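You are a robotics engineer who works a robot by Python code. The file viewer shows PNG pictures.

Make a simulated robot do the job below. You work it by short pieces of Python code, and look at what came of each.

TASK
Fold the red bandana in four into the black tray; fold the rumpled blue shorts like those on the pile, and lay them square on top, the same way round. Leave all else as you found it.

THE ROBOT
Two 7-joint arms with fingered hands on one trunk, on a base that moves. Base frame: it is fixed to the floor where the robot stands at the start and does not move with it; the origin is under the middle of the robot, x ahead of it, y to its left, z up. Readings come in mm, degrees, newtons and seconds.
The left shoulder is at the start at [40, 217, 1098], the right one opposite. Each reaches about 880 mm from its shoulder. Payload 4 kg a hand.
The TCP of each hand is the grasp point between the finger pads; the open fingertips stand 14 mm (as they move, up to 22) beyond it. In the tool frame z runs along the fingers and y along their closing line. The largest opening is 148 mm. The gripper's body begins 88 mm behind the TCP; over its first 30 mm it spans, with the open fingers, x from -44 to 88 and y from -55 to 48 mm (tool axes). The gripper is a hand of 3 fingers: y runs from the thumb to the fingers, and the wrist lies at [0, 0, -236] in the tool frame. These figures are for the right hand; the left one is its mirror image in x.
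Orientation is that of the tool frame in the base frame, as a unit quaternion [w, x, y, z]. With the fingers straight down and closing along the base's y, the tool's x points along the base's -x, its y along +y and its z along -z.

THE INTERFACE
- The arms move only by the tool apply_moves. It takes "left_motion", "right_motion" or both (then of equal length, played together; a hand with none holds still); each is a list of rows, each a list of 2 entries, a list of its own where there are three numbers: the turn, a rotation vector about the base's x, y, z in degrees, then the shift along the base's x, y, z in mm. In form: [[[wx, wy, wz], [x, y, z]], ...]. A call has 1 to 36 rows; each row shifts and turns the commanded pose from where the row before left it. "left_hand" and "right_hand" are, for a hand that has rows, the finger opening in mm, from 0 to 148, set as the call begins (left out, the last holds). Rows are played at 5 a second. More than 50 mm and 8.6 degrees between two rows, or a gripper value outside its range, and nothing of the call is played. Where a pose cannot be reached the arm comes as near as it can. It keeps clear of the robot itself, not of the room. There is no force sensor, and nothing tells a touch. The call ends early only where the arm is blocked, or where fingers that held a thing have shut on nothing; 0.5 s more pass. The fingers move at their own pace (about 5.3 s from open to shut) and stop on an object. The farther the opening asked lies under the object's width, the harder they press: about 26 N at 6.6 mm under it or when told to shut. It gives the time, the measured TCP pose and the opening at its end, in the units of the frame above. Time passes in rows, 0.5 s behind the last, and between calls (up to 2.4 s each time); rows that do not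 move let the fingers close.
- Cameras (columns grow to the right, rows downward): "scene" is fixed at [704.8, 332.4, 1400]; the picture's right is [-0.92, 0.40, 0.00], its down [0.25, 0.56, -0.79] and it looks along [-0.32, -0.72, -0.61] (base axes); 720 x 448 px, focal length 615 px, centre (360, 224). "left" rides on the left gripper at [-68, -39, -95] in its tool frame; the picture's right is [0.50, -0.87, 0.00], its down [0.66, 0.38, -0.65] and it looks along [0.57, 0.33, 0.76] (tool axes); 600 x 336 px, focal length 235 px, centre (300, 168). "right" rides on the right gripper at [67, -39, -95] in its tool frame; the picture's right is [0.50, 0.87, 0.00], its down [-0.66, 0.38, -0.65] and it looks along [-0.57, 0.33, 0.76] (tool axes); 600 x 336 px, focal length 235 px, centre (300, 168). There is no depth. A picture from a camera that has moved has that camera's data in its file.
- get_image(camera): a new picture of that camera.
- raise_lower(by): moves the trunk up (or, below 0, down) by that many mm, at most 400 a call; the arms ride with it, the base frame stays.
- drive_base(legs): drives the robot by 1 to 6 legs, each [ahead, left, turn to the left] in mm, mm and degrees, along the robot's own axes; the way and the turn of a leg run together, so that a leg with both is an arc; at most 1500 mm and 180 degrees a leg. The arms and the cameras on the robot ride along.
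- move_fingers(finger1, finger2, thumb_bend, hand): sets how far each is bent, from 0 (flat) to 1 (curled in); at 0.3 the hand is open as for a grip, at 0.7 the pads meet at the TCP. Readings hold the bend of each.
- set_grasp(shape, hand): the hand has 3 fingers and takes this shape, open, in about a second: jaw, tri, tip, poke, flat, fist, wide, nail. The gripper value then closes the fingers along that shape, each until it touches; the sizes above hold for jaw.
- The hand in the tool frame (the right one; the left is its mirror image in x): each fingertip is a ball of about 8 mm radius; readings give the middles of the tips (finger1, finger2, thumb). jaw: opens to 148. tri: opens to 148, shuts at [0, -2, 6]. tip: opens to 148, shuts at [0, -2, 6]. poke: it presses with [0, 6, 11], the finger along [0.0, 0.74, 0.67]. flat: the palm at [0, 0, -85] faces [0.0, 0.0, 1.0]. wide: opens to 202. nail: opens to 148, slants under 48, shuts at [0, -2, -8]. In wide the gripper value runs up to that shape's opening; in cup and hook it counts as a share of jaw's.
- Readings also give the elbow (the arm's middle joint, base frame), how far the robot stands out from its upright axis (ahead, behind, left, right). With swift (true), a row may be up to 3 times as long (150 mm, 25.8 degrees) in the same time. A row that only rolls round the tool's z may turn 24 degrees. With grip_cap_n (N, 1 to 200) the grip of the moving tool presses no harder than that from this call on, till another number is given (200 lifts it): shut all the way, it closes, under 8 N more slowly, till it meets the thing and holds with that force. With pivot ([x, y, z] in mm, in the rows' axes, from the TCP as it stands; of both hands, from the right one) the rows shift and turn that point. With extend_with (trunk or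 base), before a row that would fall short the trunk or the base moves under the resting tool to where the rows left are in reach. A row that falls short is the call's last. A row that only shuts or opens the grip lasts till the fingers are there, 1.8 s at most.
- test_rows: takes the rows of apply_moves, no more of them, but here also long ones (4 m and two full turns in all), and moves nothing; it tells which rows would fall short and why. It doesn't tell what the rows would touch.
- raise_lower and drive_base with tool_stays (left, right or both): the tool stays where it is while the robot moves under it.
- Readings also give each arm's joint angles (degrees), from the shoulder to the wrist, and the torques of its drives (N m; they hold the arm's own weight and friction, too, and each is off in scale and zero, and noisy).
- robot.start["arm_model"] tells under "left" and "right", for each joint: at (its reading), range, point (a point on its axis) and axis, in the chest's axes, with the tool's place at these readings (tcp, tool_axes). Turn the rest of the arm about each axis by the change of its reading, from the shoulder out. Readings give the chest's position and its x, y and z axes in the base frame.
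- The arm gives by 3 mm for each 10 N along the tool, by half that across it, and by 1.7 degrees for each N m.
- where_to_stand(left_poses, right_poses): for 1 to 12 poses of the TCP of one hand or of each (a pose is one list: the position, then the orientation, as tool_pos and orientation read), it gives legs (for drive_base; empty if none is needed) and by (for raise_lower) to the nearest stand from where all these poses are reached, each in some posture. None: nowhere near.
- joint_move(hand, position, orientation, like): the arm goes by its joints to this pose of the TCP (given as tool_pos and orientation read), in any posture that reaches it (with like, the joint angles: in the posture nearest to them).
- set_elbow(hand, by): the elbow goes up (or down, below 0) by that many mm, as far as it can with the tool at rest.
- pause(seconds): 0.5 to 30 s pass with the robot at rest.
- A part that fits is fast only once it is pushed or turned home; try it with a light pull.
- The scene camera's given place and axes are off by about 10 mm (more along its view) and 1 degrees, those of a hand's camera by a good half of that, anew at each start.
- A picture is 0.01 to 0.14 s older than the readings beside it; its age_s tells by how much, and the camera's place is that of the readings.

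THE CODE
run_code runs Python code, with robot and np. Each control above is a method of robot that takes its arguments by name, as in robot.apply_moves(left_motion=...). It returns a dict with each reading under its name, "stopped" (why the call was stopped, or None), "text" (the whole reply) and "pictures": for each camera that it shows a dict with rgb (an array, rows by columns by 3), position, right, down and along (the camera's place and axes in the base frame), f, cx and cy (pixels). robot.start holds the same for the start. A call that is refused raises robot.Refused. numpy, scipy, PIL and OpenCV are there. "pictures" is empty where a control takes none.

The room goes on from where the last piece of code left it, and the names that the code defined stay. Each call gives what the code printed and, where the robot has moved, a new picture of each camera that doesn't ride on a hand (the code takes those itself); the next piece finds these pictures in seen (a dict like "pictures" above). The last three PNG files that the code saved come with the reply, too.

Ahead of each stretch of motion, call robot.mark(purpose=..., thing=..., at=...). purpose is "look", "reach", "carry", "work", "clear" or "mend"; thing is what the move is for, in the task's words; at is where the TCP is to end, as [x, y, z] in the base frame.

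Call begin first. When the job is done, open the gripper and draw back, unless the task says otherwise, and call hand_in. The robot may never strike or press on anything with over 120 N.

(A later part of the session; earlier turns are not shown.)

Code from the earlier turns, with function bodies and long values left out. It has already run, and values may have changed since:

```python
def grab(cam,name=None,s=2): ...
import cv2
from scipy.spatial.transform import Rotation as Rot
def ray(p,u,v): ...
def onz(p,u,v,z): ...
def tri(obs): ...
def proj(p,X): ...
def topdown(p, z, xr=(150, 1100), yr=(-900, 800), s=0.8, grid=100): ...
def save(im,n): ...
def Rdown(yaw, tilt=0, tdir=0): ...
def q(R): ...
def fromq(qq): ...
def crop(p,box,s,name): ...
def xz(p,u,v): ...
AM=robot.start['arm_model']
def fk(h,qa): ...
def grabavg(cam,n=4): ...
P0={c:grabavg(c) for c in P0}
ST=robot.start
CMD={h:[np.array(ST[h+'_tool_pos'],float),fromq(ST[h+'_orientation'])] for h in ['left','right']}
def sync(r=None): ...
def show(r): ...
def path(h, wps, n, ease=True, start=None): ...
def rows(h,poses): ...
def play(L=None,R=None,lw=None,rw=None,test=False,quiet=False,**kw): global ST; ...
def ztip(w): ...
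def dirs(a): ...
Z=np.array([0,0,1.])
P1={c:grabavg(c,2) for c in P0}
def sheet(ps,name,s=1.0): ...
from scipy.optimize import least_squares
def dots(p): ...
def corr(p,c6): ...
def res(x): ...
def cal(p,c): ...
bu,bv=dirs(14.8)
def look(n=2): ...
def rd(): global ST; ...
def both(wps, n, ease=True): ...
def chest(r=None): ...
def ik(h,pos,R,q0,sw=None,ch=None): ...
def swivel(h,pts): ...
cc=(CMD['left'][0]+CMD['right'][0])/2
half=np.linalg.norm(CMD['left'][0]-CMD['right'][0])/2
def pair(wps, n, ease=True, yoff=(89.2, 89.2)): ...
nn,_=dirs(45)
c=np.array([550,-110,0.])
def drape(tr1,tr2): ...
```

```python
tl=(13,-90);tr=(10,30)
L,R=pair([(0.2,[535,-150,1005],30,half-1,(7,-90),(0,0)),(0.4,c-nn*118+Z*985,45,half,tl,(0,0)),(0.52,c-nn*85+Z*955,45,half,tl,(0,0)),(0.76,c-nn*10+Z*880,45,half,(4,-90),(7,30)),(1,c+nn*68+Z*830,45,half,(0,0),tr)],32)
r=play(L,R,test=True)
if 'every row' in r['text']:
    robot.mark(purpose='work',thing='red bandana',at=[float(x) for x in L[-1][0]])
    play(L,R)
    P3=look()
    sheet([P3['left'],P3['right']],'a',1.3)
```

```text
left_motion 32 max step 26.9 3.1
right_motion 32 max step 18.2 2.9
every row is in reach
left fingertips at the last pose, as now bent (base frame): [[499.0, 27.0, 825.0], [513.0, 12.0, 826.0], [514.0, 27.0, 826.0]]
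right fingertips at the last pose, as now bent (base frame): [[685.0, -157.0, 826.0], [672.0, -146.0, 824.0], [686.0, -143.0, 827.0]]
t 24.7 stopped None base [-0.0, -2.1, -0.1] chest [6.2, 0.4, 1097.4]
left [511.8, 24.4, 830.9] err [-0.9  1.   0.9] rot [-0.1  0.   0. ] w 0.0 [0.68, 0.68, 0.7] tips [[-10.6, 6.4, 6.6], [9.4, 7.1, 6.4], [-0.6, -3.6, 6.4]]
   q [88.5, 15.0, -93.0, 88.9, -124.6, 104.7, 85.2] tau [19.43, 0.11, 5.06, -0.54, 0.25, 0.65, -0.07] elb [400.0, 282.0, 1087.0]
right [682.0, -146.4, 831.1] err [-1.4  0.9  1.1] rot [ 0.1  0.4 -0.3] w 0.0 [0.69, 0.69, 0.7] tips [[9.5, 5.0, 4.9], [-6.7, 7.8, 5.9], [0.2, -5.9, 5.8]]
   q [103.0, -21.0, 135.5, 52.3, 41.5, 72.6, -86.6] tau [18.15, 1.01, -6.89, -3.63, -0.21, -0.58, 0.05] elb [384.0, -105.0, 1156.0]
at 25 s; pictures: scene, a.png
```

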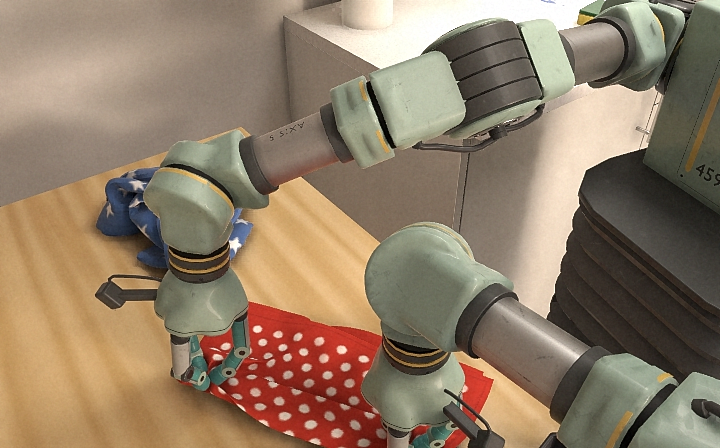

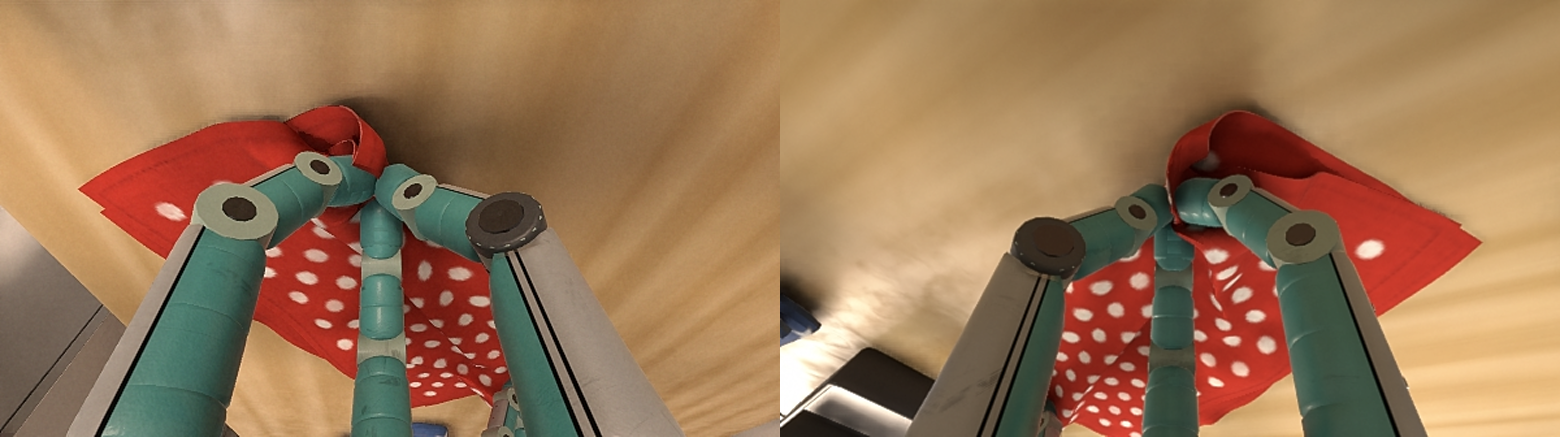

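```python
u45,v45=dirs(45)
pL=CMD['left'][0].copy();pR=CMD['right'][0].copy()
L=path('left',[(0.5,pL+v45*18+u45*6),(1,pL+v45*30+Z*130)],16,ease=False)
R=path('right',[(0.5,pR-v45*18+u45*4),(1,pR-v45*30-u45*60+Z*130)],16,ease=False)
r=play(L,R,test=True)
if 'every row' in r['text']:
    robot.mark(purpose='clear',thing='red bandana',at=[float(x) for x in L[-1][0]])
    play(L,R,lw=60,rw=60)
    P4=look()
    sheet([P4['left'],P4['right']],'a',1.3)
    def tds(P,z=802,xr=(300,850),yr=(-370,180),s=1.0,name='b',cams=('scene','left','right'),grid=50):
        save(np.hstack([topdown(P[c],z,xr,yr,s,grid) for c in cams]),name)
    tds(P4)
```

```text
left_motion 16 max step 24.3 0.0
right_motion 16 max step 27.1 0.0
every row is in reach
left fingertips at the last pose, as now bent (base frame): [[479.0, 49.0, 955.0], [492.0, 34.0, 956.0], [493.0, 48.0, 956.0]]
right fingertips at the last pose, as now bent (base frame): [[664.0, -221.0, 956.0], [651.0, -210.0, 954.0], [665.0, -206.0, 957.0]]
t 29.1 stopped None base [-0.0, -2.1, -0.1] chest [5.8, 0.2, 1097.2]
left [489.7, 46.1, 961.8] err [-1.8  1.4  1.8] rot [ 0.   0.1 -0.1] w 61.4 [0.54, 0.54, 0.54] tips [[-32.6, 18.4, 6.0], [32.5, 19.5, 5.4], [0.0, -37.6, 5.4]]
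   q [102.5, 18.9, -89.2, 94.1, -116.3, 115.2, 81.5] tau [18.4, -0.54, 6.07, -1.93, -0.05, 0.03, -0.02] elb [387.0, 307.0, 1175.0]
right [660.4, -211.1, 961.8] err [-1.8 -0.2  1.8] rot [ 0.1  0.3 -0.2] w 62.5 [0.54, 0.54, 0.53] tips [[32.3, 18.8, 5.0], [-32.9, 18.7, 6.4], [0.0, -37.7, 4.9]]
   q [115.9, -18.8, 129.6, 60.0, 36.4, 87.6, -100.5] tau [17.62, -0.21, -6.2, -3.26, -0.06, 0.17, 0.07] elb [366.0, -121.0, 1235.0]
at 29 s; pictures: scene, a.png, b.png
```

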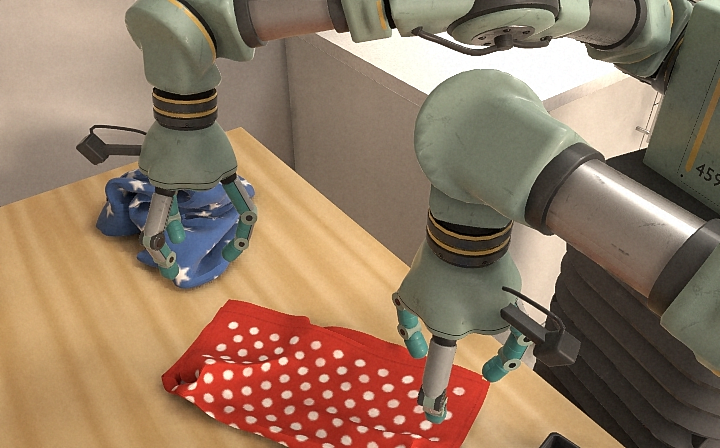

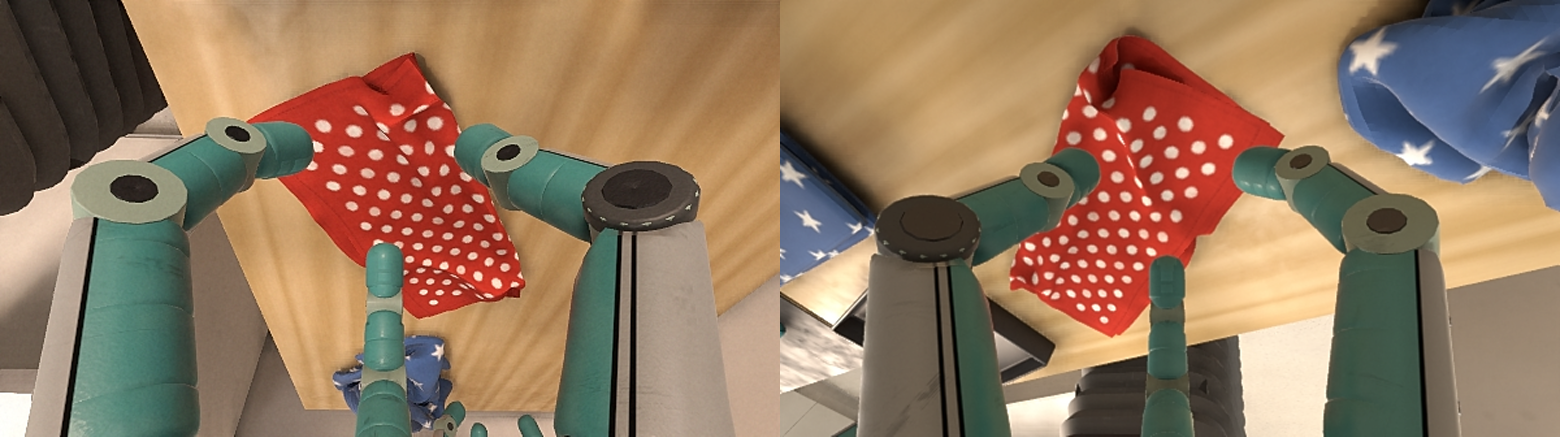

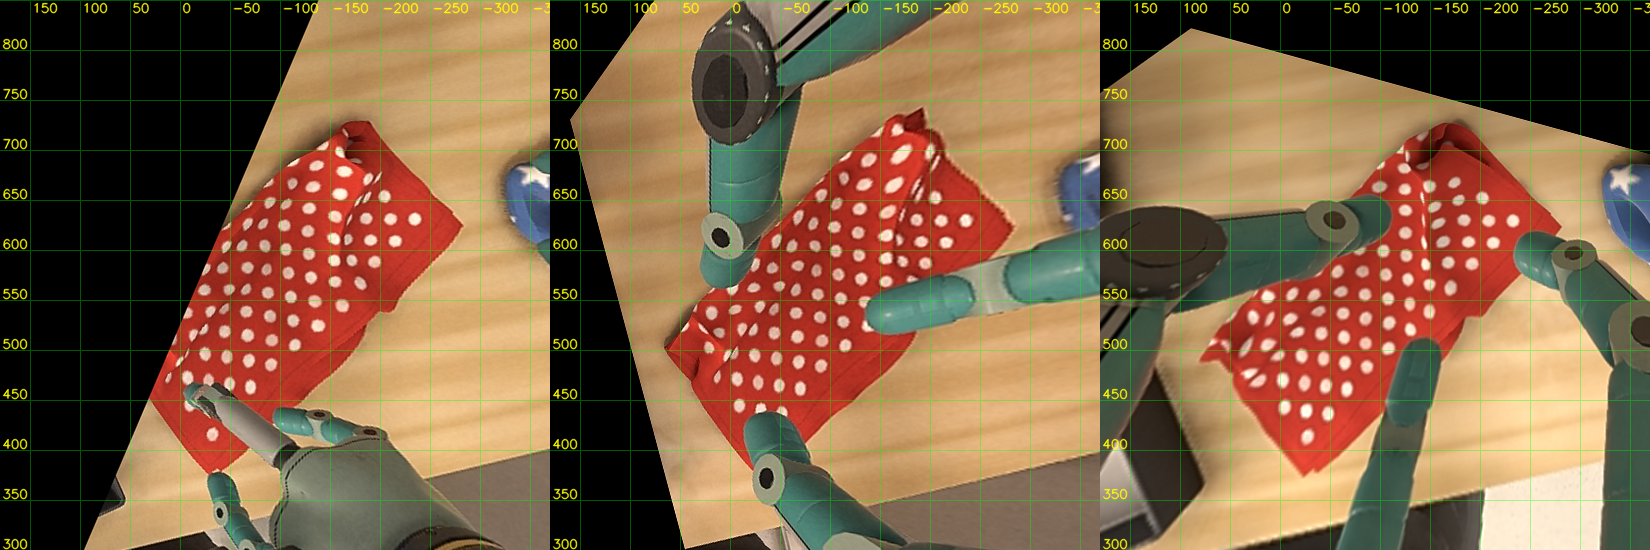

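```python
P4=look(4)
tds(P4,z=803,xr=(350,760),yr=(-310,100),s=1.9,name='a',cams=('scene','left'))
crop(P4['scene'],(150,280,500,448),4,'b')
ims=[cv2.resize(P4['left']['rgb'][20:260,170:420],None,fx=3.2,fy=3.2,interpolation=cv2.INTER_CUBIC),cv2.resize(P4['right']['rgb'][20:260,160:410],None,fx=3.2,fy=3.2,interpolation=cv2.INTER_CUBIC)]
save(np.hstack(ims),'c')
```

```text
at 29 s; pictures: a.png, b.png, c.png
```

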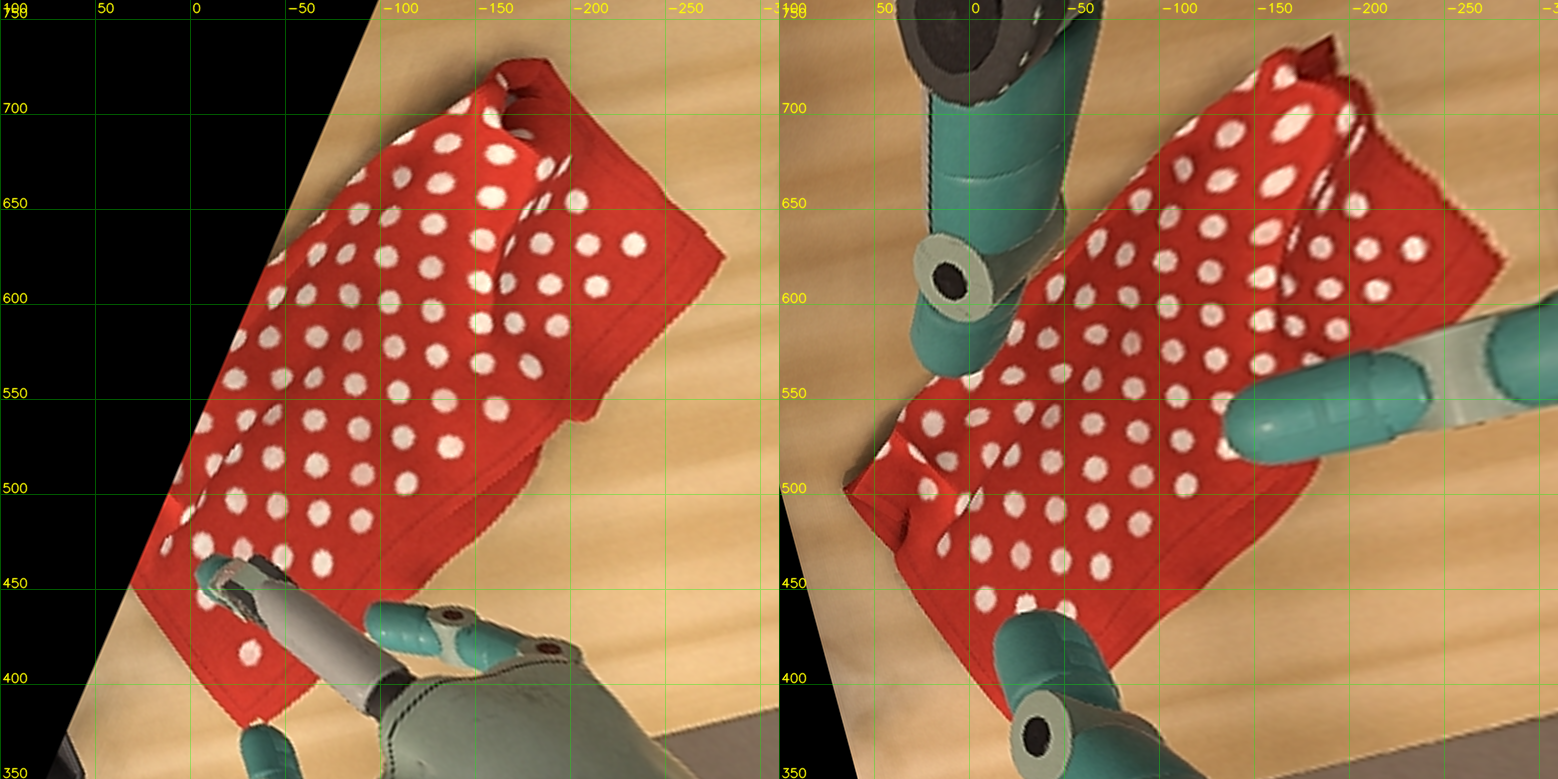

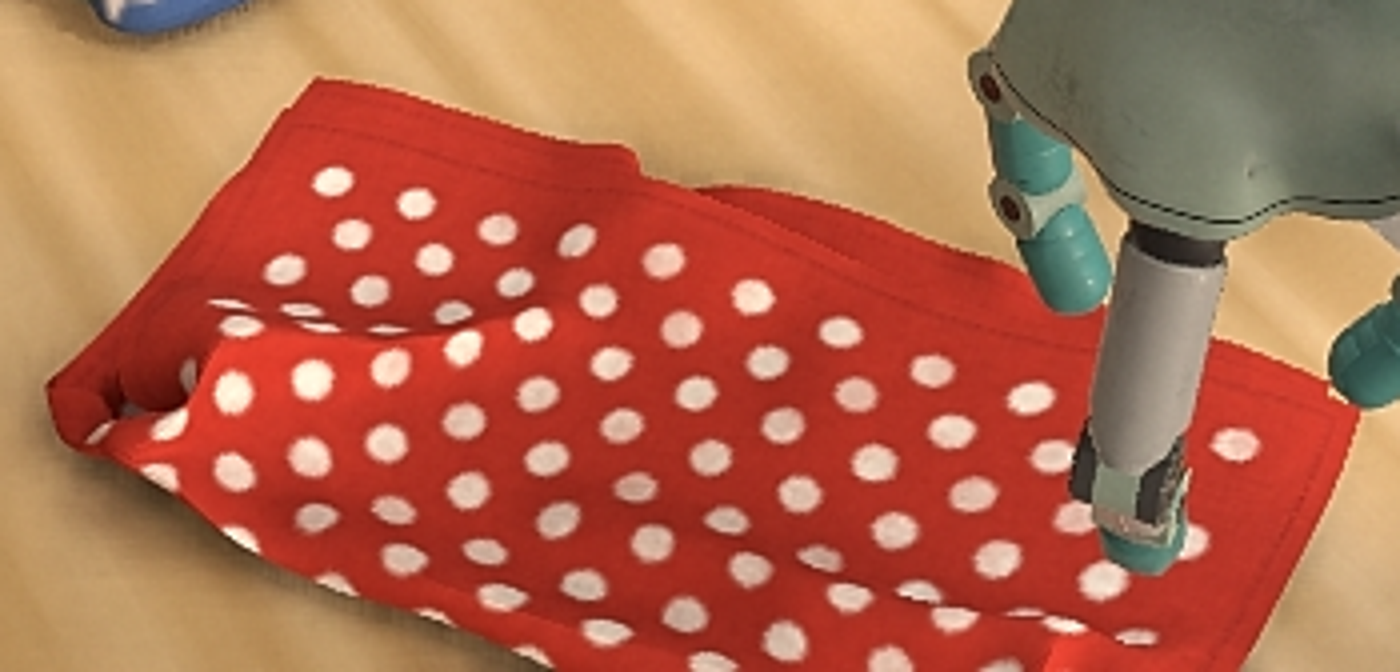

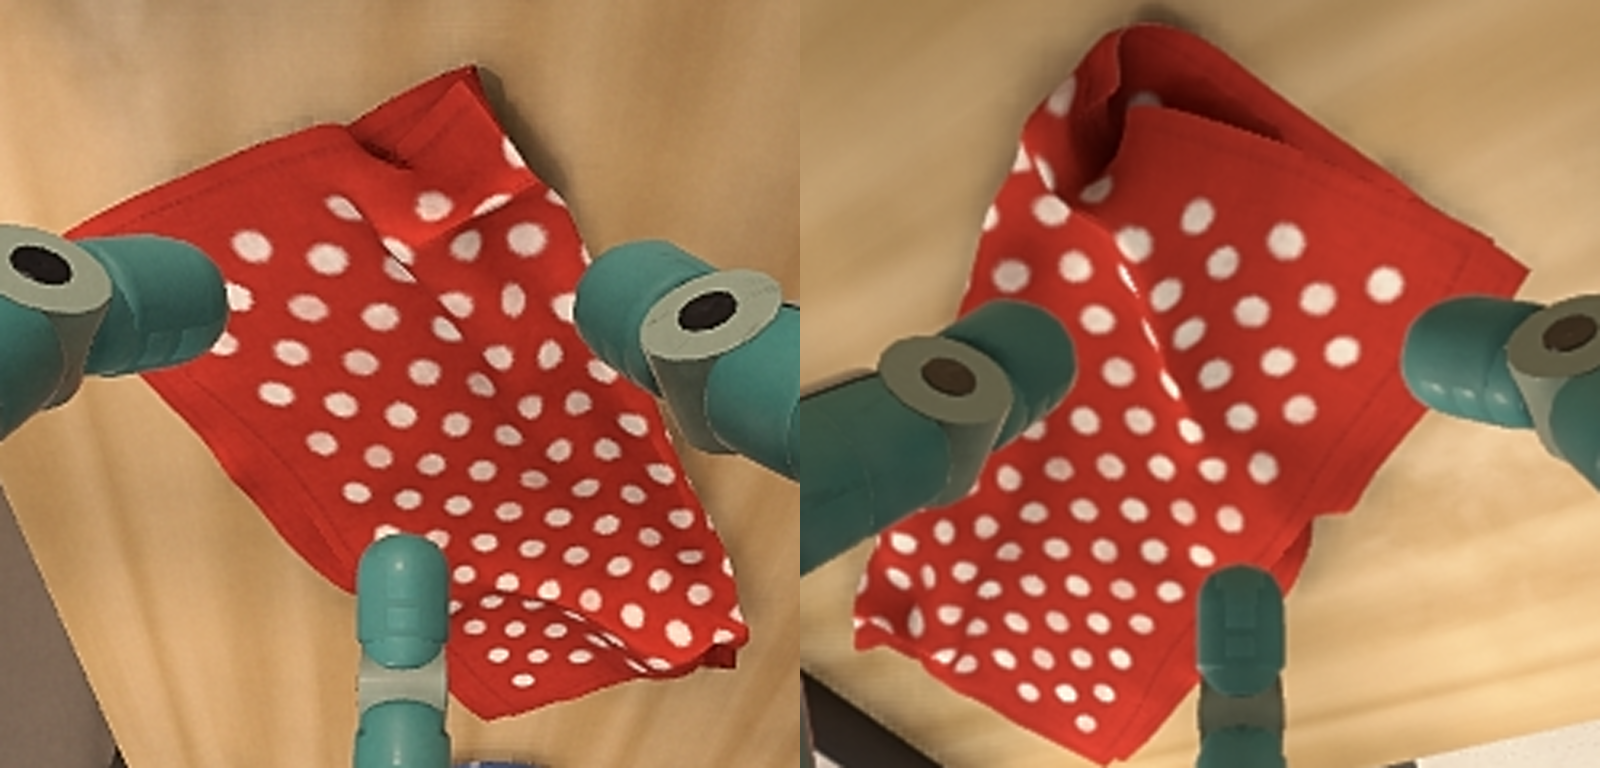

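```python
pl0=cal(P0['left'],'left');pl1=cal(P1['left'],'left');pr1=cal(P1['right'],'right');ps0=cal(P0['scene'],'scene')
for nm,(u,v) in {'base RF':(340,130),'base RN':(1027,540)}.items(): print(nm,onz(pl0,u/5+90,v/5+40,800).round(0))
ims=[topdown(p,z,xr=(230,630),yr=(20,420),s=1.3,grid=50) for z in (803,830) for p in (pl0,pl1,pr1)]
save(np.vstack([np.hstack(ims[:3]),np.hstack(ims[3:])]),'a')
save(topdown(pr1,800,xr=(200,1100),yr=(-400,600),s=1.2,grid=50),'b')
```

```text
base RF [580. 169. 800.]
base RN [367.  73. 800.]
at 29 s; pictures: a.png, b.png
```

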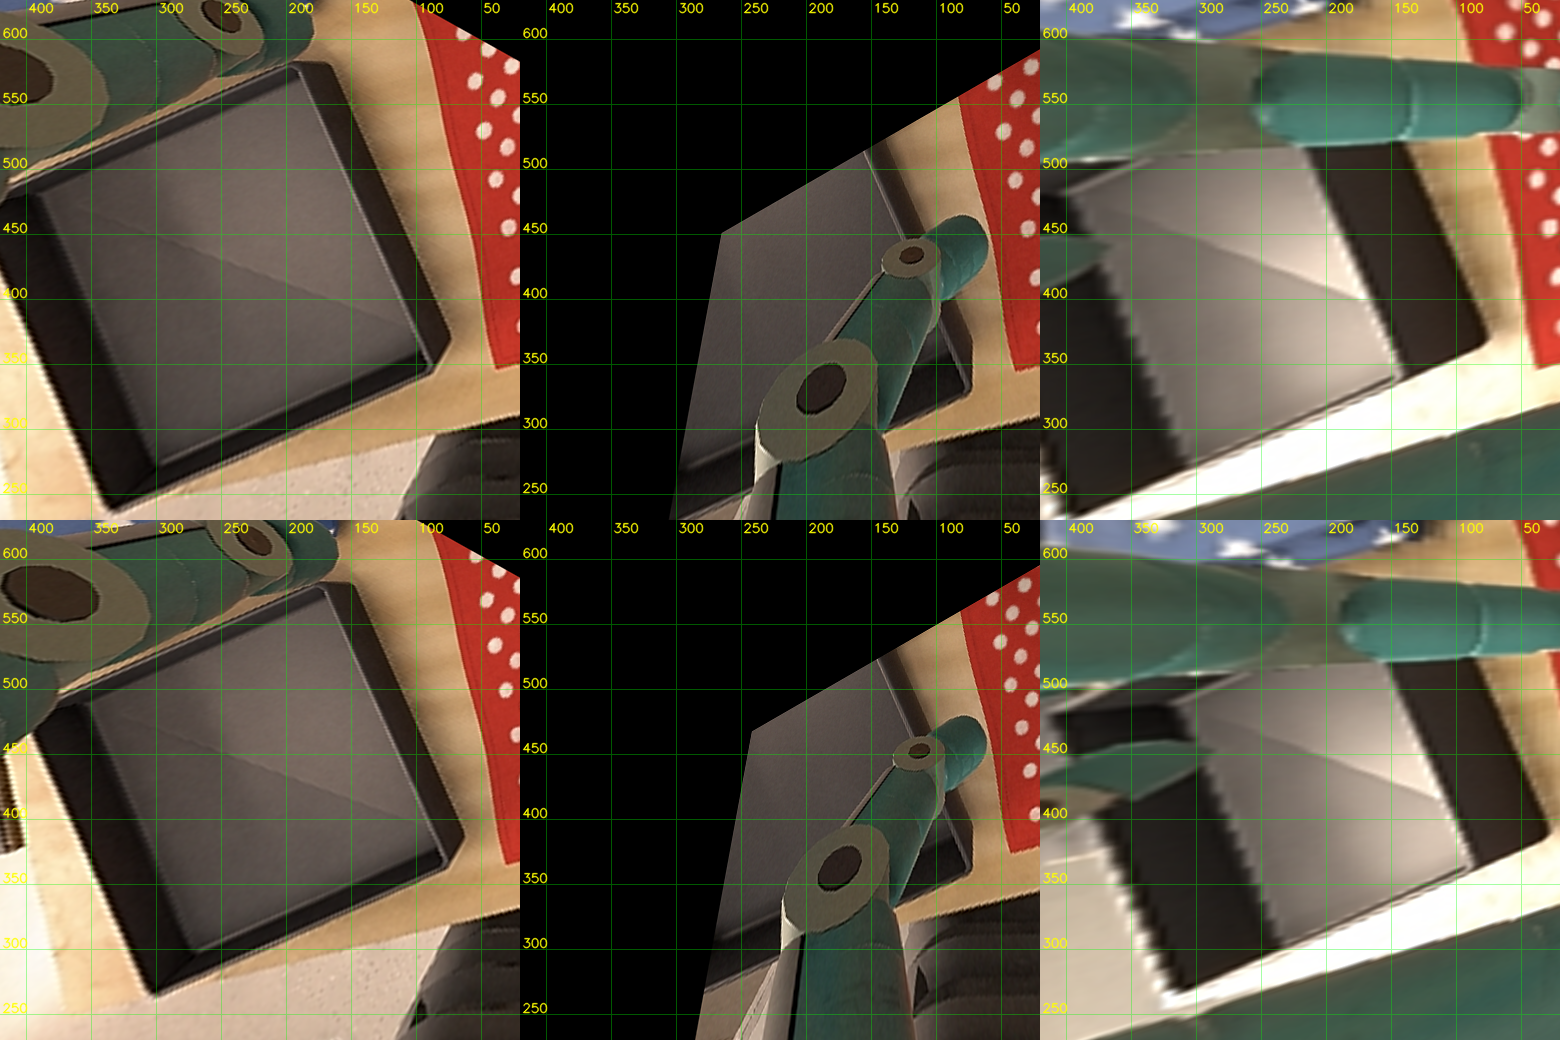

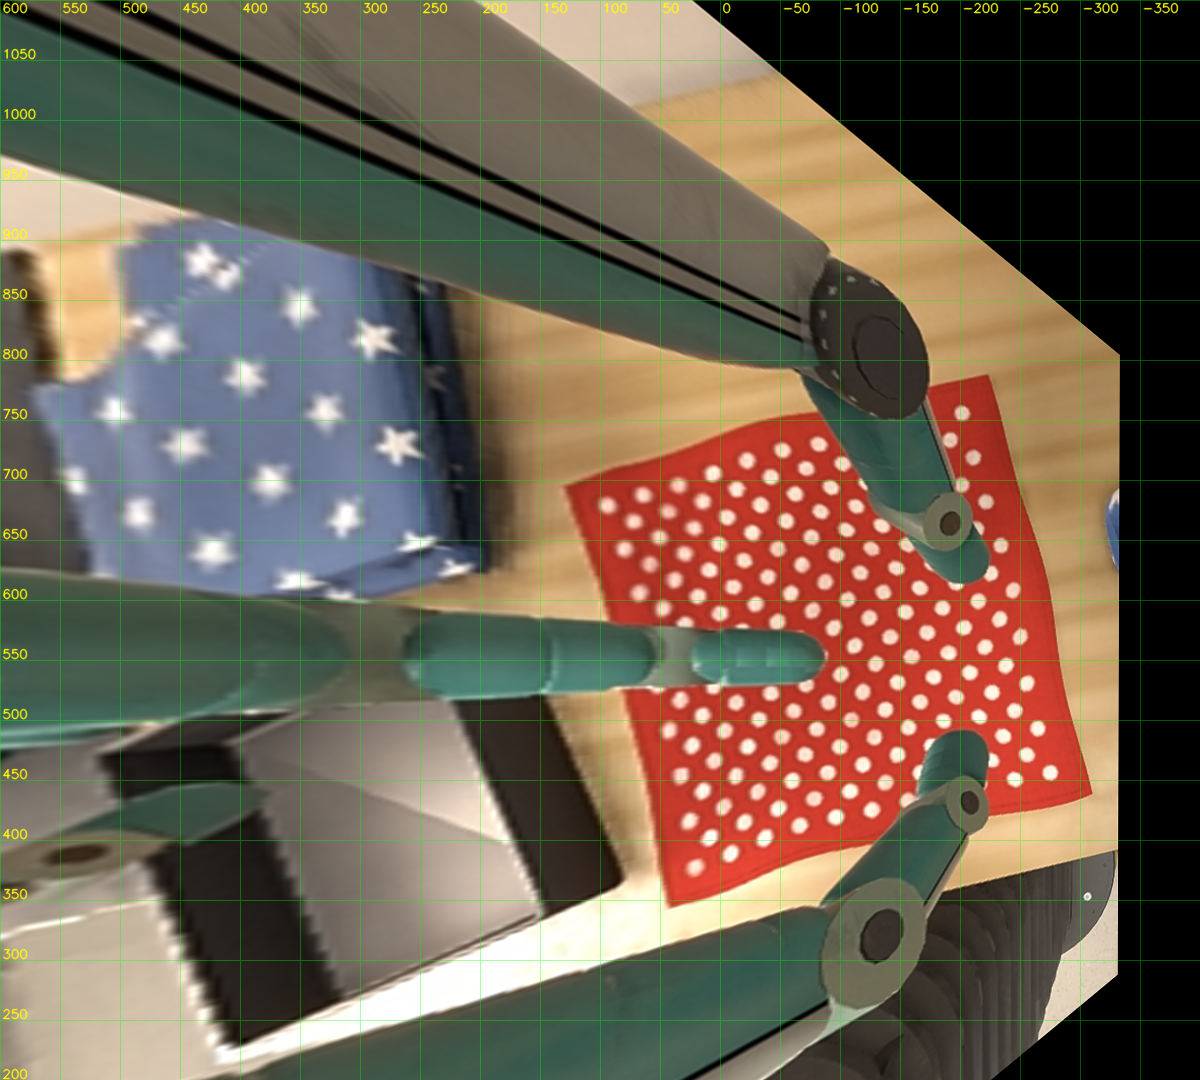

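```python
def midt(w,sx=1): return np.array([0.866*sx,-0.5,0])*(8+w/2)/2+np.array([0,0,6.])
def tcp_for(M,R,w,sx=1): return np.array(M,float)-R.apply(midt(w,sx))
ML=np.array([610,-57,811.]);MR=np.array([503,-155,811.])
RL2=Rdown(13.5,8,43.5);RR2=Rdown(13.5,25,43.5)
preR=tcp_for(MR,RR2,50)+[0,-40,150]
ql=np.array(ST['left_joint angles'])
for sw in (60,75,90):
    qq,e=ik('right',preR,RR2,np.array([100,15,-95,85,-120,110,0.]),sw);print(sw,qq.round(0),e)
    q2,e=ik('right',tcp_for(MR,RR2,50),RR2,qq,sw);print('  grasp',q2.round(0),e)
    ct=np.array([425,232,0.]);ut,vt=dirs(23.5)
    q3,e=ik('right',ct-ut*100-vt*73+Z*1020,Rdown(83.5,25,113.5),q2,sw);print('  tray0',q3.round(0),e)
    q3,e=ik('right',ct+ut*75-vt*73+Z*830,Rdown(83.5,25,113.5),q3,sw);print('  tray1',q3.round(0),e)
q2,e=ik('left',tcp_for(ML,RL2,50),RL2,ql-[0,0,0,0,0,0,120],80);print('left',q2.round(0),e)
```

```text
60 [ 133.   43. -135.  113.  -84.   51.  119.] 0.00044887793128578496
  grasp [ 109.   39. -130.  115. -116.   44.  147.] 0.00022946672292837447
  tray0 [ 123.    8. -105.  101.  -62.   63.   68.] 0.00033343280967643293
  tray1 [  95.  -14. -119.   47.  -61.   71.   33.] 0.000405337924846406
75 [ 121.   49. -115.  113.  -98.   67.  119.] 0.00037798759836458063
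  grasp [  97.   45. -111.  115. -122.   60.  137.] 0.00012365266618313524
  tray0 [113.   9. -93. 101. -78.  75.  73.] 0.0002547058062345629
  tray1 [  90.  -12. -106.   47.  -78.   78.   35.] 0.0003894788991954007
90 [ 104.   52.  -92.  113. -111.   84.  115.] 0.0003180048997836834
  grasp [  81.   47.  -90.  115. -131.   76.  126.] 7.80345271684819e-05
  tray0 [103.   9. -80. 101. -94.  90.  74.] 0.00019945674438944481
  tray1 [ 85. -11. -93.  47. -96.  85.  36.] 0.00036285175998237935
left [  89.  -11. -101.   38. -121.  100.  -57.] 0.0004138965253695579
at 29 s; pictures: none, as the robot has not moved
```

```python
robot.mark(purpose='reach',thing='red bandana',at=[float(x) for x in preR])
try:
    r=robot.joint_move(hand='right',position=[float(x) for x in preR],orientation=q(RR2),like=[121,49,-115,113,-98,67,119])
    ST=r;CMD['right']=[preR.copy(),RR2];show(r);print(r['text'][:300])
except robot.Refused as e: print('refused',e)
```

```text
refused it found no way there; nothing moved
at 29 s; pictures: scene
```

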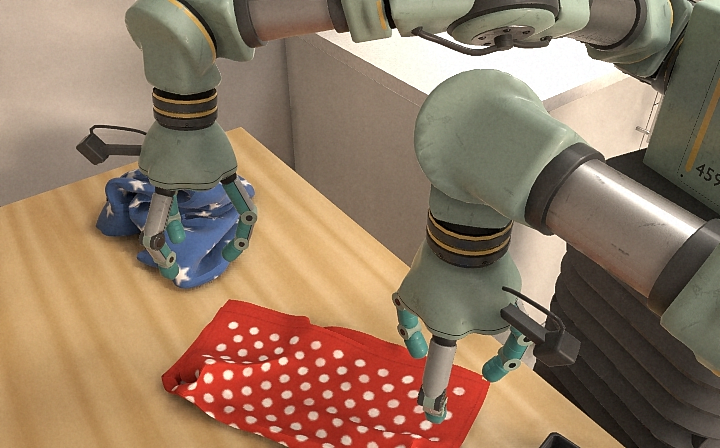

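```python
RNG=np.array(AM['right']['range'])
def ok(qq): return bool(np.all(qq>RNG[:,0]+2)&np.all(qq<RNG[:,1]-2))
qr=np.array(ST['right_joint angles'])
poses={'pre':(preR,RR2),'grasp':(tcp_for(MR,RR2,50),RR2),'lift':(tcp_for(MR,RR2,50)+Z*200,RR2),'tray0':(ct-ut*100-vt*73+Z*1020,Rdown(83.5,25,113.5)),'tray1':(ct+ut*75-vt*73+Z*830,Rdown(83.5,25,113.5))}
for dz in (0,150):
  c0,B=chest();ch=(c0+Z*dz,B)
  for nm,(p,Rr) in poses.items():
    q0=np.array([100,-15,130,100,40,80,0.]);print(dz,nm)
    for sw in range(-60,-271,-30):
        q0,e=ik('right',p,Rr,q0,sw,ch)
        if sw<=-120: print('   ',sw,q0.round(0),round(e,1),(fk('right',q0)[2][3]+ch[0]).round(0),ok(q0) and e<1)
```

```text
0 pre
    -120 [ 85. -39.  65. 113.  21. 180. -77.] 4.9 [ 343.   -8. 1084.] False
    -150 [ 80. -39.  58. 114.  22. 180. -74.] 16.0 [ 338.   -3. 1065.] False
    -180 [ 76. -40.  52. 115.  24. 180. -70.] 27.5 [ 332.   -0. 1045.] False
    -210 [ 71. -40.  45. 116.  27. 180. -67.] 39.5 [3.270e+02 1.000e+00 1.023e+03] False
    -240 [ 66. -39.  37. 117.  30. 180. -62.] 52.3 [320.  -1. 999.] False
    -270 [ 59. -37.  28. 119.  34. 180. -56.] 66.6 [313.  -7. 969.] False
0 grasp
    -120 [ 53. -39.  50. 115.  66. 162. -45.] 0.0 [291.  -2. 937.] False
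    -150 [ 44. -34.  35. 116.  57. 180. -51.] 12.4 [274. -23. 892.] False
    -180 [ 34.  10.  -8. 115. 125. 180.  15.] 8.4 [ 266. -272.  816.] False
    -210 [ 39.  21. -22. 115. 107. 213.  -1.] 0.0 [ 278. -338.  848.] False
    -240 [ 53.  39. -50. 115.  97. 251.  -9.] 0.0 [ 291. -428.  937.] False
    -270 [ 81.  47. -90. 115.  92. 284. -11.] 0.0 [ 309. -461. 1059.] False
0 lift
    -120 [ 92. -44.  65. 111.  16. 180. -71.] 5.0 [ 323.   17. 1120.] False
    -150 [ 87. -44.  58. 111.  17. 180. -68.] 16.1 [ 320.   22. 1102.] False
    -180 [ 83. -45.  51. 112.  19. 180. -65.] 27.4 [ 316.   26. 1084.] False
    -210 [ 78. -45.  44. 113.  21. 180. -62.] 39.1 [ 313.   28. 1063.] False
    -240 [ 73. -44.  37. 114.  23. 180. -59.] 51.2 [ 309.   28. 1042.] False
    -270 [ 67. -43.  29. 116.  26. 180. -55.] 63.7 [ 306.   25. 1018.] False
0 tray0
    -120 [ 127.  -76.  109.  102.    6.  180. -102.] 9.0 [ 139.  132. 1160.] False
    -150 [ 120.  -78.   99.  103.    8.  180. -101.] 19.5 [ 132.  137. 1146.] False
    -180 [ 109.  -80.   86.  104.    9.  180. -100.] 30.2 [ 124.  140. 1131.] False
    -210 [ 93. -82.  66. 106.  11. 180. -98.] 41.0 [ 118.  143. 1115.] False
    -240 [ 71. -82.  41. 107.  13. 180. -96.] 52.1 [ 112.  144. 1098.] False
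    -270 [ 49. -81.  16. 108.  14. 180. -94.] 63.4 [ 107.  145. 1080.] False
0 tray1
    -120 [ 68. -47.  47.  47.  96. 131. -28.] 0.0 [ 292.   39. 1019.] False
    -150 [ 61. -38.  14.  47. 121. 140. -21.] 0.0 [309.   7. 983.] False
    -180 [ 61. -28. -15.  47. 155. 135.  -4.] 0.0 [333. -36. 970.] False
    -210 [ 66. -19. -41.  47. 193. 121.  16.] 0.0 [360. -78. 983.] False
    -240 [ 75. -13. -66.  47. 230. 103.  30.] 0.0 [ 382. -107. 1019.] False
    -270 [ 85. -11. -93.  47. 264.  85.  36.] 0.0 [ 392. -116. 1069.] False
150 pre
    -120 [ 56. -34.  54. 114.  54. 174. -61.] 0.0 [ 312.  -29. 1087.] False
    -150 [ 48. -32.  43. 115.  54. 180. -59.] 13.7 [ 295.  -37. 1054.] False
    -180 [ 33.  13.  -4. 115. 128. 180.  12.] 8.3 [ 261. -298.  968.] False
    -210 [ 37.  25. -17. 114. 109. 213.  -5.] 0.0 [ 266. -361.  999.] False
    -240 [ 50.  44. -45. 114.  99. 252. -15.] 0.0 [ 270. -451. 1087.] False
    -270 [ 80.  52. -89. 114.  94. 286. -18.] 0.0 [ 284. -486. 1209.] False
150 grasp
    -120 [ 37. -36.  52. 103. 112. 123. -12.] 0.0 [ 243.  -19. 1015.] False
    -150 [ 23. -20.  23. 103. 125. 135.   7.] 0.0 [ 205. -102.  941.] True
    -180 [ 19.  -0.  -0. 103. 151. 130.  37.] 0.0 [ 191. -215.  914.] True
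    -210 [ 23.  20. -23. 103. 179. 111.  71.] 0.0 [ 205. -328.  941.] False
    -240 [ 37.  36. -52. 103. 202.  88. 101.] 0.0 [ 244. -411. 1015.] False
    -270 [ 62.  43. -90. 103. 218.  62. 127.] 0.0 [ 296. -441. 1115.] False
150 lift
    -120 [ 62. -41.  52. 116.  40. 180. -66.] 1.2 [ 307.    6. 1128.] False
    -150 [ 56. -40.  43. 117.  44. 180. -60.] 13.8 [ 296.    3. 1102.] False
    -180 [ 48. -37.  32. 118.  49. 180. -52.] 28.5 [ 283.   -8. 1068.] False
    -210 [ 45.  21. -21. 116. 126. 197.  18.] 0.0 [ 306. -339. 1028.] False
    -240 [ 60.  39. -50. 116. 105. 245.  -3.] 0.0 [ 308. -429. 1119.] False
    -270 [ 88.  47. -90. 116. 100. 281. -10.] 0.0 [ 311. -463. 1242.] False
150 tray0
    -120 [  42.  -73.   32.  107.   28.  180. -102.] 5.5 [ 140.  130. 1175.] False
    -150 [ 32. -72.  19. 107.  30. 180. -99.] 16.4 [ 131.  128. 1158.] False
    -180 [ 24. -69.   8. 108.  33. 180. -95.] 28.0 [ 123.  125. 1139.] False
    -210 [ 18. -66.  -3. 110.  37. 180. -91.] 40.7 [ 115.  118. 1116.] False
    -240 [ 13. -60. -13. 111.  43. 180. -84.] 56.3 [ 108.  105. 1084.] False
    -270 [ 89.   9. -91. 106. 118. 283. -57.] 0.0 [ 406. -245. 1240.] False
150 tray1
    -120 [ 63. -35.  46.  17. 120.  93.  -4.] 0.0 [ 328.  -24. 1126.] False
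    -150 [ 61. -32.  15.  17. 148.  95.  -0.] 0.0 [ 330.  -30. 1121.] False
    -180 [ 61. -28. -15.  17. 177.  94.   5.] 0.0 [ 333.  -37. 1119.] False
    -210 [ 63. -25. -44.  17. 208.  90.  11.] 0.0 [ 338.  -43. 1121.] False
    -240 [ 66. -23. -72.  17. 239.  84.  15.] 0.0 [ 342.  -47. 1126.] False
    -270 [  70.  -23. -100.   17.  271.   78.   16.] 0.0 [ 346.  -48. 1134.] False
at 29 s; pictures: none, as the robot has not moved
```

```python
from scipy.optimize import minimize
qa=np.array(ST['right_joint angles']);qb,_=ik('right',preR,RR2,np.array([121,49,-115,113,-98,67,119.]),75)
c0,B=chest()
def leg(q1,q2,n=9):
    o=[fk('right',q1+(q2-q1)*s) for s in np.linspace(0,1,n)]
    T=np.array([x[0] for x in o])+c0;E=np.array([x[2][3] for x in o])+c0;W=np.array([x[2][5] for x in o])+c0
    d=T[-1]-T[0];s=np.clip((T-T[0])@d/(d@d),0,1);dev=np.linalg.norm(T-T[0]-s[:,None]*d,axis=1).max()
    return T,E,W,dev,min(T[0,2],T[-1,2])-T[:,2].min()
def cost(qm):
    c=0
    for a,b in ((qa,qm),(qm,qb)):
        T,E,W,dev,sink=leg(a,b)
        c+=np.linalg.norm(np.diff(T,axis=0),axis=1).sum()+10*max(0,dev-150)+20*max(0,sink-20)+20*max(0,975-T[1:-1,2].min())+10*max(0,960-E[:,2].min())+10*max(0,T[:,1].max()+190)+10*max(0,E[:,1].max()+120)+10*max(0,W[:,1].max()+190)+10*max(0,330-E[:,0].min())
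    return c+50*np.sum(np.maximum(0,RNG[:,0]+5-qm))+50*np.sum(np.maximum(0,qm-RNG[:,1]+5))
best=[]
for q0 in ([85,15,0,40,-30,0,10],[80,20,30,50,0,5,0],[90,20,-40,50,-60,5,40]):
    s=minimize(cost,np.array(q0,float),method='Powell',options={'maxfev':900});best.append((s.fun,s.x));print(round(s.fun),s.x.round(0))
qm=min(best,key=lambda x:x[0])[1]
for a,b in ((qa,qm),(qm,qb)):
    T,E,W,dev,sink=leg(a,b);print(dev,sink);print(np.c_[T,E].round(0))
```

```text
4687 [ 119.   37.  -57.   30. -159.   -8.   46.]
3634 [  90.   41.  -45.   22. -137.  -66.   -1.]
4973 [ 114.   47.  -50.   41. -159.   -6.   67.]
152.81475770139394 0.0
[[ 657. -210.  970.  366. -119. 1237.]
 [ 638. -497. 1092.  379. -171. 1232.]
 [ 585. -637. 1311.  385. -220. 1224.]
 [ 586. -625. 1489.  385. -265. 1214.]
 [ 651. -579. 1538.  380. -305. 1202.]
 [ 697. -596. 1493.  373. -341. 1186.]
 [ 674. -642. 1458.  363. -375. 1168.]
 [ 641. -623. 1456.  349. -407. 1146.]
 [ 666. -539. 1391.  330. -438. 1122.]]
231.55419473617383 0.0
[[ 666. -539. 1391.  330. -438. 1122.]
 [ 686. -496. 1438.  326. -441. 1138.]
 [ 711. -436. 1455.  321. -445. 1153.]
 [ 736. -364. 1439.  315. -449. 1166.]
 [ 749. -289. 1385.  307. -453. 1179.]
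 [ 741. -224. 1297.  299. -458. 1191.]
 [ 701. -181. 1186.  290. -463. 1202.]
 [ 624. -168. 1071.  280. -468. 1212.]
 [ 513. -186.  976.  269. -474. 1220.]]
at 29 s; pictures: none, as the robot has not moved
```

```python
def solve12(qq,tgt):
    f=lambda x:(fk('right',np.r_[x,qq[2:]])[0]+c0-tgt)
    s=least_squares(f,[90,0]);return np.r_[s.x,qq[2:]]
tg=np.array([870,-330,1010.])
out=[]
for j3 in (-60,-90,-120):
  for j5 in (-60,-100,-140):
    for j6 in (-40,-20,0,20):
        qm=solve12(np.array([0,0,j3,35,j5,j6,60.]),tg)
        T,E,W,dev,sink=leg(qa,qm,13);out.append((dev,sink,T[:,2].min(),qm.round(0)))
for o in sorted(out,key=lambda x:x[0])[:6]:print(o)
qm1=solve12(np.array([0,0,110,35,20,15,-60.]),tg);qm2=solve12(np.array([0,0,-100,35,-100,20,90.]),tg)
for a,b in ((qa,qm1),(qm1,qm2),(qm2,qb)):
    T,E,W,dev,sink=leg(a,b);print(b.round(0),dev,sink);print(np.c_[T,E].round(0))
```

```text
(np.float64(531.559669473017), np.float64(0.0), np.float64(969.7370854929743), array([ 68.,  18., -60.,  35., -60., -40.,  60.]))
(np.float64(533.8284684291466), np.float64(0.0), np.float64(969.7370854929743), array([  64.,   24.,  -60.,   35., -100.,  -40.,   60.]))
(np.float64(552.3643285464138), np.float64(0.0), np.float64(969.7370854929743), array([  66.,   31.,  -60.,   35., -140.,  -40.,   60.]))
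(np.float64(569.275875300172), np.float64(0.0), np.float64(969.7370854929743), array([ 71.,  22., -60.,  35., -60., -20.,  60.]))
(np.float64(579.1825492264035), np.float64(0.0), np.float64(969.7370854929743), array([  69.,   25.,  -60.,   35., -100.,  -20.,   60.]))
(np.float64(591.9399354064316), np.float64(0.0), np.float64(969.7370854929743), array([  69.,   28.,  -60.,   35., -140.,  -20.,   60.]))
[ 93. -14. 110.  35.  20.  15. -60.] 71.89155736543715 10.69214985792837
[[ 657. -210.  970.  366. -119. 1237.]
 [ 680. -253.  961.  373. -124. 1222.]
 [ 704. -292.  959.  380. -128. 1207.]
 [ 731. -323.  964.  385. -133. 1191.]
 [ 759. -346.  973.  390. -137. 1175.]
 [ 788. -359.  984.  394. -142. 1158.]
 [ 817. -360.  995.  398. -146. 1142.]
 [ 844. -351. 1005.  400. -150. 1125.]
 [ 869. -330. 1010.  402. -155. 1108.]]
[  92.   27. -100.   35. -100.   20.   90.] 469.5682364831339 0.0
[[ 869. -330. 1010.  402. -155. 1108.]
 [ 847. -433. 1171.  405. -189. 1121.]
 [ 811. -450. 1328.  405. -217. 1133.]
 [ 786. -392. 1438.  404. -239. 1142.]
 [ 788. -294. 1471.  401. -258. 1145.]
 [ 817. -207. 1420.  399. -277. 1142.]
 [ 858. -175. 1302.  396. -298. 1133.]
 [ 886. -218. 1151.  390. -323. 1120.]
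 [ 879. -331. 1009.  380. -353. 1105.]]
[ 121.   49. -115.  113.  -98.   67.  119.] 63.816862641375856 0.0
[[ 879. -331. 1009.  380. -353. 1105.]
 [ 860. -296. 1018.  372. -370. 1125.]
 [ 831. -264. 1021.  361. -386. 1143.]
 [ 793. -237. 1021.  349. -402. 1161.]
 [ 749. -215. 1016.  336. -418. 1176.]
 [ 697. -198. 1009.  321. -433. 1190.]
 [ 640. -188.  999.  305. -447. 1202.]
 [ 578. -184.  988.  287. -461. 1212.]
 [ 513. -186.  976.  269. -474. 1220.]]
at 29 s; pictures: none, as the robot has not moved
```

```python
def fkv(h,Q):
    m=AM[h];N=len(Q);R=np.tile(np.eye(3),(N,1,1));t=np.zeros((N,3));pts=[]
    for i in range(7):
        ax=np.array(m['axis'][i]);ax=ax/np.linalg.norm(ax);p=np.array(m['point'][i])
        pts.append(R@p+t)
        Ri=Rot.from_rotvec(ax[None]*np.radians(Q[:,i]-m['at'][i])[:,None]).as_matrix()
        t=np.einsum('nij,nj->ni',R,p-Ri@p)+t;R=R@Ri
    return R@np.array(m['tcp'])+t,np.stack(pts,1)
def costv(QM):
    N=len(QM);c=np.zeros(N);s=np.linspace(0,1,11)[None,:,None];info=[]
    for a,b in ((qa[None],QM),(QM,qb[None])):
        Q=(a[:,None]*(1-s)+b[:,None]*s).reshape(-1,7);T,pts=fkv('right',Q);T=T.reshape(N,11,3)+c0;E=pts[:,3].reshape(N,11,3)+c0
        d=T[:,-1]-T[:,0];k=np.clip(np.einsum('nij,nj->ni',T-T[:,:1],d)/(d*d).sum(1)[:,None],0,1)
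        dev=np.linalg.norm(T-T[:,:1]-k[...,None]*d[:,None],axis=2).max(1);sink=np.minimum(T[:,0,2],T[:,-1,2])-T[...,2].min(1)
        c+=np.linalg.norm(np.diff(T,axis=1),axis=2).sum(1)+10*np.maximum(0,dev-160)+20*np.maximum(0,sink-20)+20*np.maximum(0,950-T[...,2].min(1))+10*np.maximum(0,930-E[...,2].min(1))+10*np.maximum(0,T[...,1].max(1)+150)+10*np.maximum(0,E[...,1].max(1)+110)
    return c
rng=np.random.default_rng(0)
mu=np.array([65,5,0,35,0,-30,10.]);sd=np.array([15,15,50,20,60,50,0.])
for it in range(25):
    QM=np.clip(mu+sd*rng.standard_normal((1500,7)),RNG[:,0]+6,RNG[:,1]-6);cv=costv(QM);i=np.argsort(cv)[:60];mu=QM[i].mean(0);sd=QM[i].std(0)*1.1
qm=mu;print(qm.round(0),cv.min())
for a,b in ((qa,qm),(qm,qb)):
    T,E,W,dev,sink=leg(a,b);print(dev,sink);print(np.c_[T,E].round(0))
```

```text
[ 55.  33. -53.   8. -12. 158.  10.] 1156.1487258002105
158.405855056054 0.0
[[ 657. -210.  970.  366. -119. 1237.]
 [ 634. -370.  992.  387. -165. 1206.]
 [ 586. -490. 1036.  400. -207. 1171.]
 [ 539. -559. 1091.  404. -245. 1134.]
 [ 511. -579. 1142.  401. -278. 1094.]
 [ 508. -566. 1168.  392. -308. 1053.]
 [ 521. -536. 1157.  375. -336. 1011.]
 [ 535. -509. 1106.  349. -364.  968.]
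 [ 533. -495. 1029.  313. -393.  930.]]
122.57286644243463 6.751251087217156
[[ 533. -495. 1029.  313. -393.  930.]
 [ 573. -378. 1085.  328. -402.  970.]
 [ 571. -270. 1103.  337. -412. 1011.]
 [ 549. -193. 1084.  339. -422. 1052.]
 [ 526. -156. 1045.  336. -432. 1091.]
 [ 514. -152. 1005.  326. -443. 1129.]
 [ 514. -167.  978.  311. -453. 1163.]
 [ 517. -183.  969.  292. -464. 1194.]
 [ 513. -186.  976.  269. -474. 1220.]]
at 29 s; pictures: none, as the robot has not moved
```

```python
def costv(QM):
    N=len(QM);c=np.zeros(N);s=np.linspace(0,1,11)[None,:,None]
    for a,b in ((qa[None],QM),(QM,qb[None])):
        Q=(a[:,None]*(1-s)+b[:,None]*s).reshape(-1,7);T,pts=fkv('right',Q);T=T.reshape(N,11,3)+c0;E=pts[:,3].reshape(N,11,3)+c0;W=pts[:,5].reshape(N,11,3)+c0
        d=T[:,-1]-T[:,0];k=np.clip(np.einsum('nij,nj->ni',T-T[:,:1],d)/(d*d).sum(1)[:,None],0,1)
        dev=np.linalg.norm(T-T[:,:1]-k[...,None]*d[:,None],axis=2).max(1);sink=np.minimum(T[:,0,2],T[:,-1,2])-T[...,2].min(1)
        c+=np.linalg.norm(np.diff(T,axis=1),axis=2).sum(1)+10*np.maximum(0,dev-160)+20*np.maximum(0,sink-20)+20*np.maximum(0,950-T[...,2].min(1))+10*np.maximum(0,960-E[...,2].min(1))+20*np.maximum(0,1020-W[...,2].min(1))+10*np.maximum(0,T[...,1].max(1)+150)+10*np.maximum(0,E[...,1].max(1)+110)
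    return c
R_=[]
for mu0 in ([65,5,0,35,0,-30,10.],[70,20,-40,35,-20,120,10],[80,10,30,20,100,-40,10]):
  mu=np.array(mu0,float);sd=np.array([15,15,40,20,40,30,0.])
  for it in range(22):
    QM=np.clip(mu+sd*rng.standard_normal((1200,7)),RNG[:,0]+6,RNG[:,1]-6);cv=costv(QM);i=np.argsort(cv)[:50];mu=QM[i].mean(0);sd=QM[i].std(0)*1.1
  print(mu.round(0),cv.min());R_.append((cv.min(),mu))
qm=min(R_,key=lambda x:x[0])[1]
for a,b in ((qa,qm),(qm,qb)):
    T,E,W,dev,sink=leg(a,b);print(dev,sink);print(np.c_[T,W,E].round(0))
```

```text
[ 79.  38. -61.   9.  -9. 158.  10.] 1302.8364084726977
[ 81.  32. -85.   8.  17. 158.  10.] 1252.9046264661374
[121.  30. -51.   8. 158. -53.  10.] 3500.831844758588
98.89665500593536 0.0
[[ 657. -210.  970.  620. -231. 1202.  366. -119. 1237.]
 [ 646. -378. 1045.  608. -319. 1271.  380. -165. 1227.]
 [ 601. -492. 1134.  592. -358. 1328.  387. -205. 1216.]
 [ 551. -547. 1220.  592. -358. 1355.  391. -239. 1202.]
 [ 518. -554. 1286.  611. -344. 1339.  393. -268. 1182.]
 [ 507. -534. 1321.  640. -343. 1279.  393. -294. 1157.]
 [ 514. -507. 1320.  657. -374. 1189.  390. -320. 1126.]
 [ 527. -488. 1290.  646. -437. 1093.  381. -349. 1091.]
 [ 535. -481. 1242.  603. -523. 1020.  363. -383. 1054.]]
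156.87286106238392 2.687886964611039
[[ 535. -481. 1242.  603. -523. 1020.  363. -383. 1054.]
 [ 569. -368. 1263.  623. -486. 1066.  359. -395. 1080.]
 [ 569. -263. 1241.  629. -446. 1106.  353. -407. 1105.]
 [ 547. -187. 1185.  623. -406. 1139.  344. -419. 1129.]
 [ 521. -152. 1113.  604. -367. 1164.  332. -430. 1151.]
 [ 503. -152. 1044.  575. -330. 1181.  319. -442. 1172.]
 [ 501. -171.  995.  537. -299. 1190.  304. -453. 1190.]
 [ 508. -188.  973.  491. -274. 1192.  287. -464. 1207.]
 [ 513. -186.  976.  439. -255. 1189.  269. -474. 1220.]]
at 29 s; pictures: none, as the robot has not moved
```

```python
def costn(X):
    N=len(X);Qs=[np.tile(qa,(N,1)),X[:,:7],X[:,7:],np.tile(qb,(N,1))];c=np.zeros(N);s=np.linspace(0,1,9)[None,:,None]
    for a,b in zip(Qs[:-1],Qs[1:]):
        Q=(a[:,None]*(1-s)+b[:,None]*s).reshape(-1,7);T,pts=fkv('right',Q);T=T.reshape(N,9,3)+c0;E=pts[:,3].reshape(N,9,3)+c0;W=pts[:,5].reshape(N,9,3)+c0
        d=T[:,-1]-T[:,0];k=np.clip(np.einsum('nij,nj->ni',T-T[:,:1],d)/(d*d).sum(1)[:,None],0,1)
        dev=np.linalg.norm(T-T[:,:1]-k[...,None]*d[:,None],axis=2).max(1);sink=np.minimum(T[:,0,2],T[:,-1,2])-T[...,2].min(1)
        c+=np.linalg.norm(np.diff(T,axis=1),axis=2).sum(1)+10*np.maximum(0,dev-140)+20*np.maximum(0,sink-20)+20*np.maximum(0,968-T[...,2].min(1))+10*np.maximum(0,960-E[...,2].min(1))+20*np.maximum(0,1020-W[...,2].min(1))+10*np.maximum(0,T[...,1].max(1)+150)+10*np.maximum(0,E[...,1].max(1)+110)
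    return c
R_=[]
for mu0 in ([78,0,50,20,100,0,-50,85,20,-60,20,-140,0,60.],[85,0,90,20,50,0,-50,85,20,-60,20,-100,0,60.]):
  mu=np.array(mu0);sd=np.array([8,8,30,8,30,10,0]*2,float)
  for it in range(30):
    X=np.clip(mu+sd*rng.standard_normal((1000,14)),np.tile(RNG[:,0]+[6,6,6,12,6,6,6],2),np.tile(RNG[:,1]-6,2));cv=costn(X);i=np.argsort(cv)[:50];mu=X[i].mean(0);sd=X[i].std(0)*1.1
  print(mu.round(0),cv.min());R_.append((cv.min(),mu))
X=min(R_,key=lambda x:x[0])[1]
for a,b in ((qa,X[:7]),(X[:7],X[7:]),(X[7:],qb)):
    T,E,W,dev,sink=leg(a,b,7);print(dev,sink);print(np.c_[T,W,E].round(0))
```

```text
[  83.   -7.   91.   14.  114.   -8.  -50.   85.    7. -106.   14. -100.
  -11.   60.] 899.9146932429054
[  84.   -8.   99.   14.  109.   -9.  -50.   85.    7. -107.   14.  -98.
  -11.   60.] 894.916608175771
35.60356605541741 0.3132131679330996
[[ 657. -210.  970.  620. -231. 1202.  366. -119. 1237.]
 [ 733. -237.  969.  639. -235. 1186.  380. -132. 1209.]
 [ 800. -255.  980.  655. -234. 1164.  391. -145. 1180.]
 [ 854. -261.  996.  669. -230. 1138.  399. -158. 1149.]
 [ 891. -257. 1011.  678. -221. 1105.  404. -170. 1118.]
 [ 911. -247. 1019.  683. -209. 1066.  405. -183. 1087.]
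 [ 913. -233. 1017.  681. -195. 1020.  404. -195. 1055.]]
84.6362468183927 0.0
[[ 913. -233. 1017.  681. -195. 1020.  404. -195. 1055.]
 [ 919. -223. 1087.  685. -217. 1062.  406. -208. 1074.]
 [ 921. -202. 1107.  686. -217. 1094.  407. -212. 1088.]
 [ 922. -200. 1104.  686. -206. 1105.  407. -210. 1094.]
 [ 921. -204. 1103.  686. -196. 1093.  407. -209. 1089.]
 [ 919. -190. 1088.  685. -200. 1062.  406. -215. 1075.]
 [ 913. -183. 1024.  682. -228. 1024.  404. -230. 1059.]]
26.70345044071372 0.0
[[ 913. -183. 1024.  682. -228. 1024.  404. -230. 1059.]
 [ 901. -172. 1027.  676. -231. 1066.  402. -276. 1096.]
 [ 865. -163. 1023.  655. -235. 1103.  390. -320. 1132.]
 [ 804. -158. 1015.  619. -239. 1135.  370. -362. 1164.]
 [ 723. -159. 1003.  570. -244. 1160.  342. -403. 1190.]
 [ 624. -168.  990.  509. -250. 1179.  308. -440. 1209.]
 [ 513. -186.  976.  439. -255. 1189.  269. -474. 1220.]]
at 29 s; pictures: none, as the robot has not moved
```

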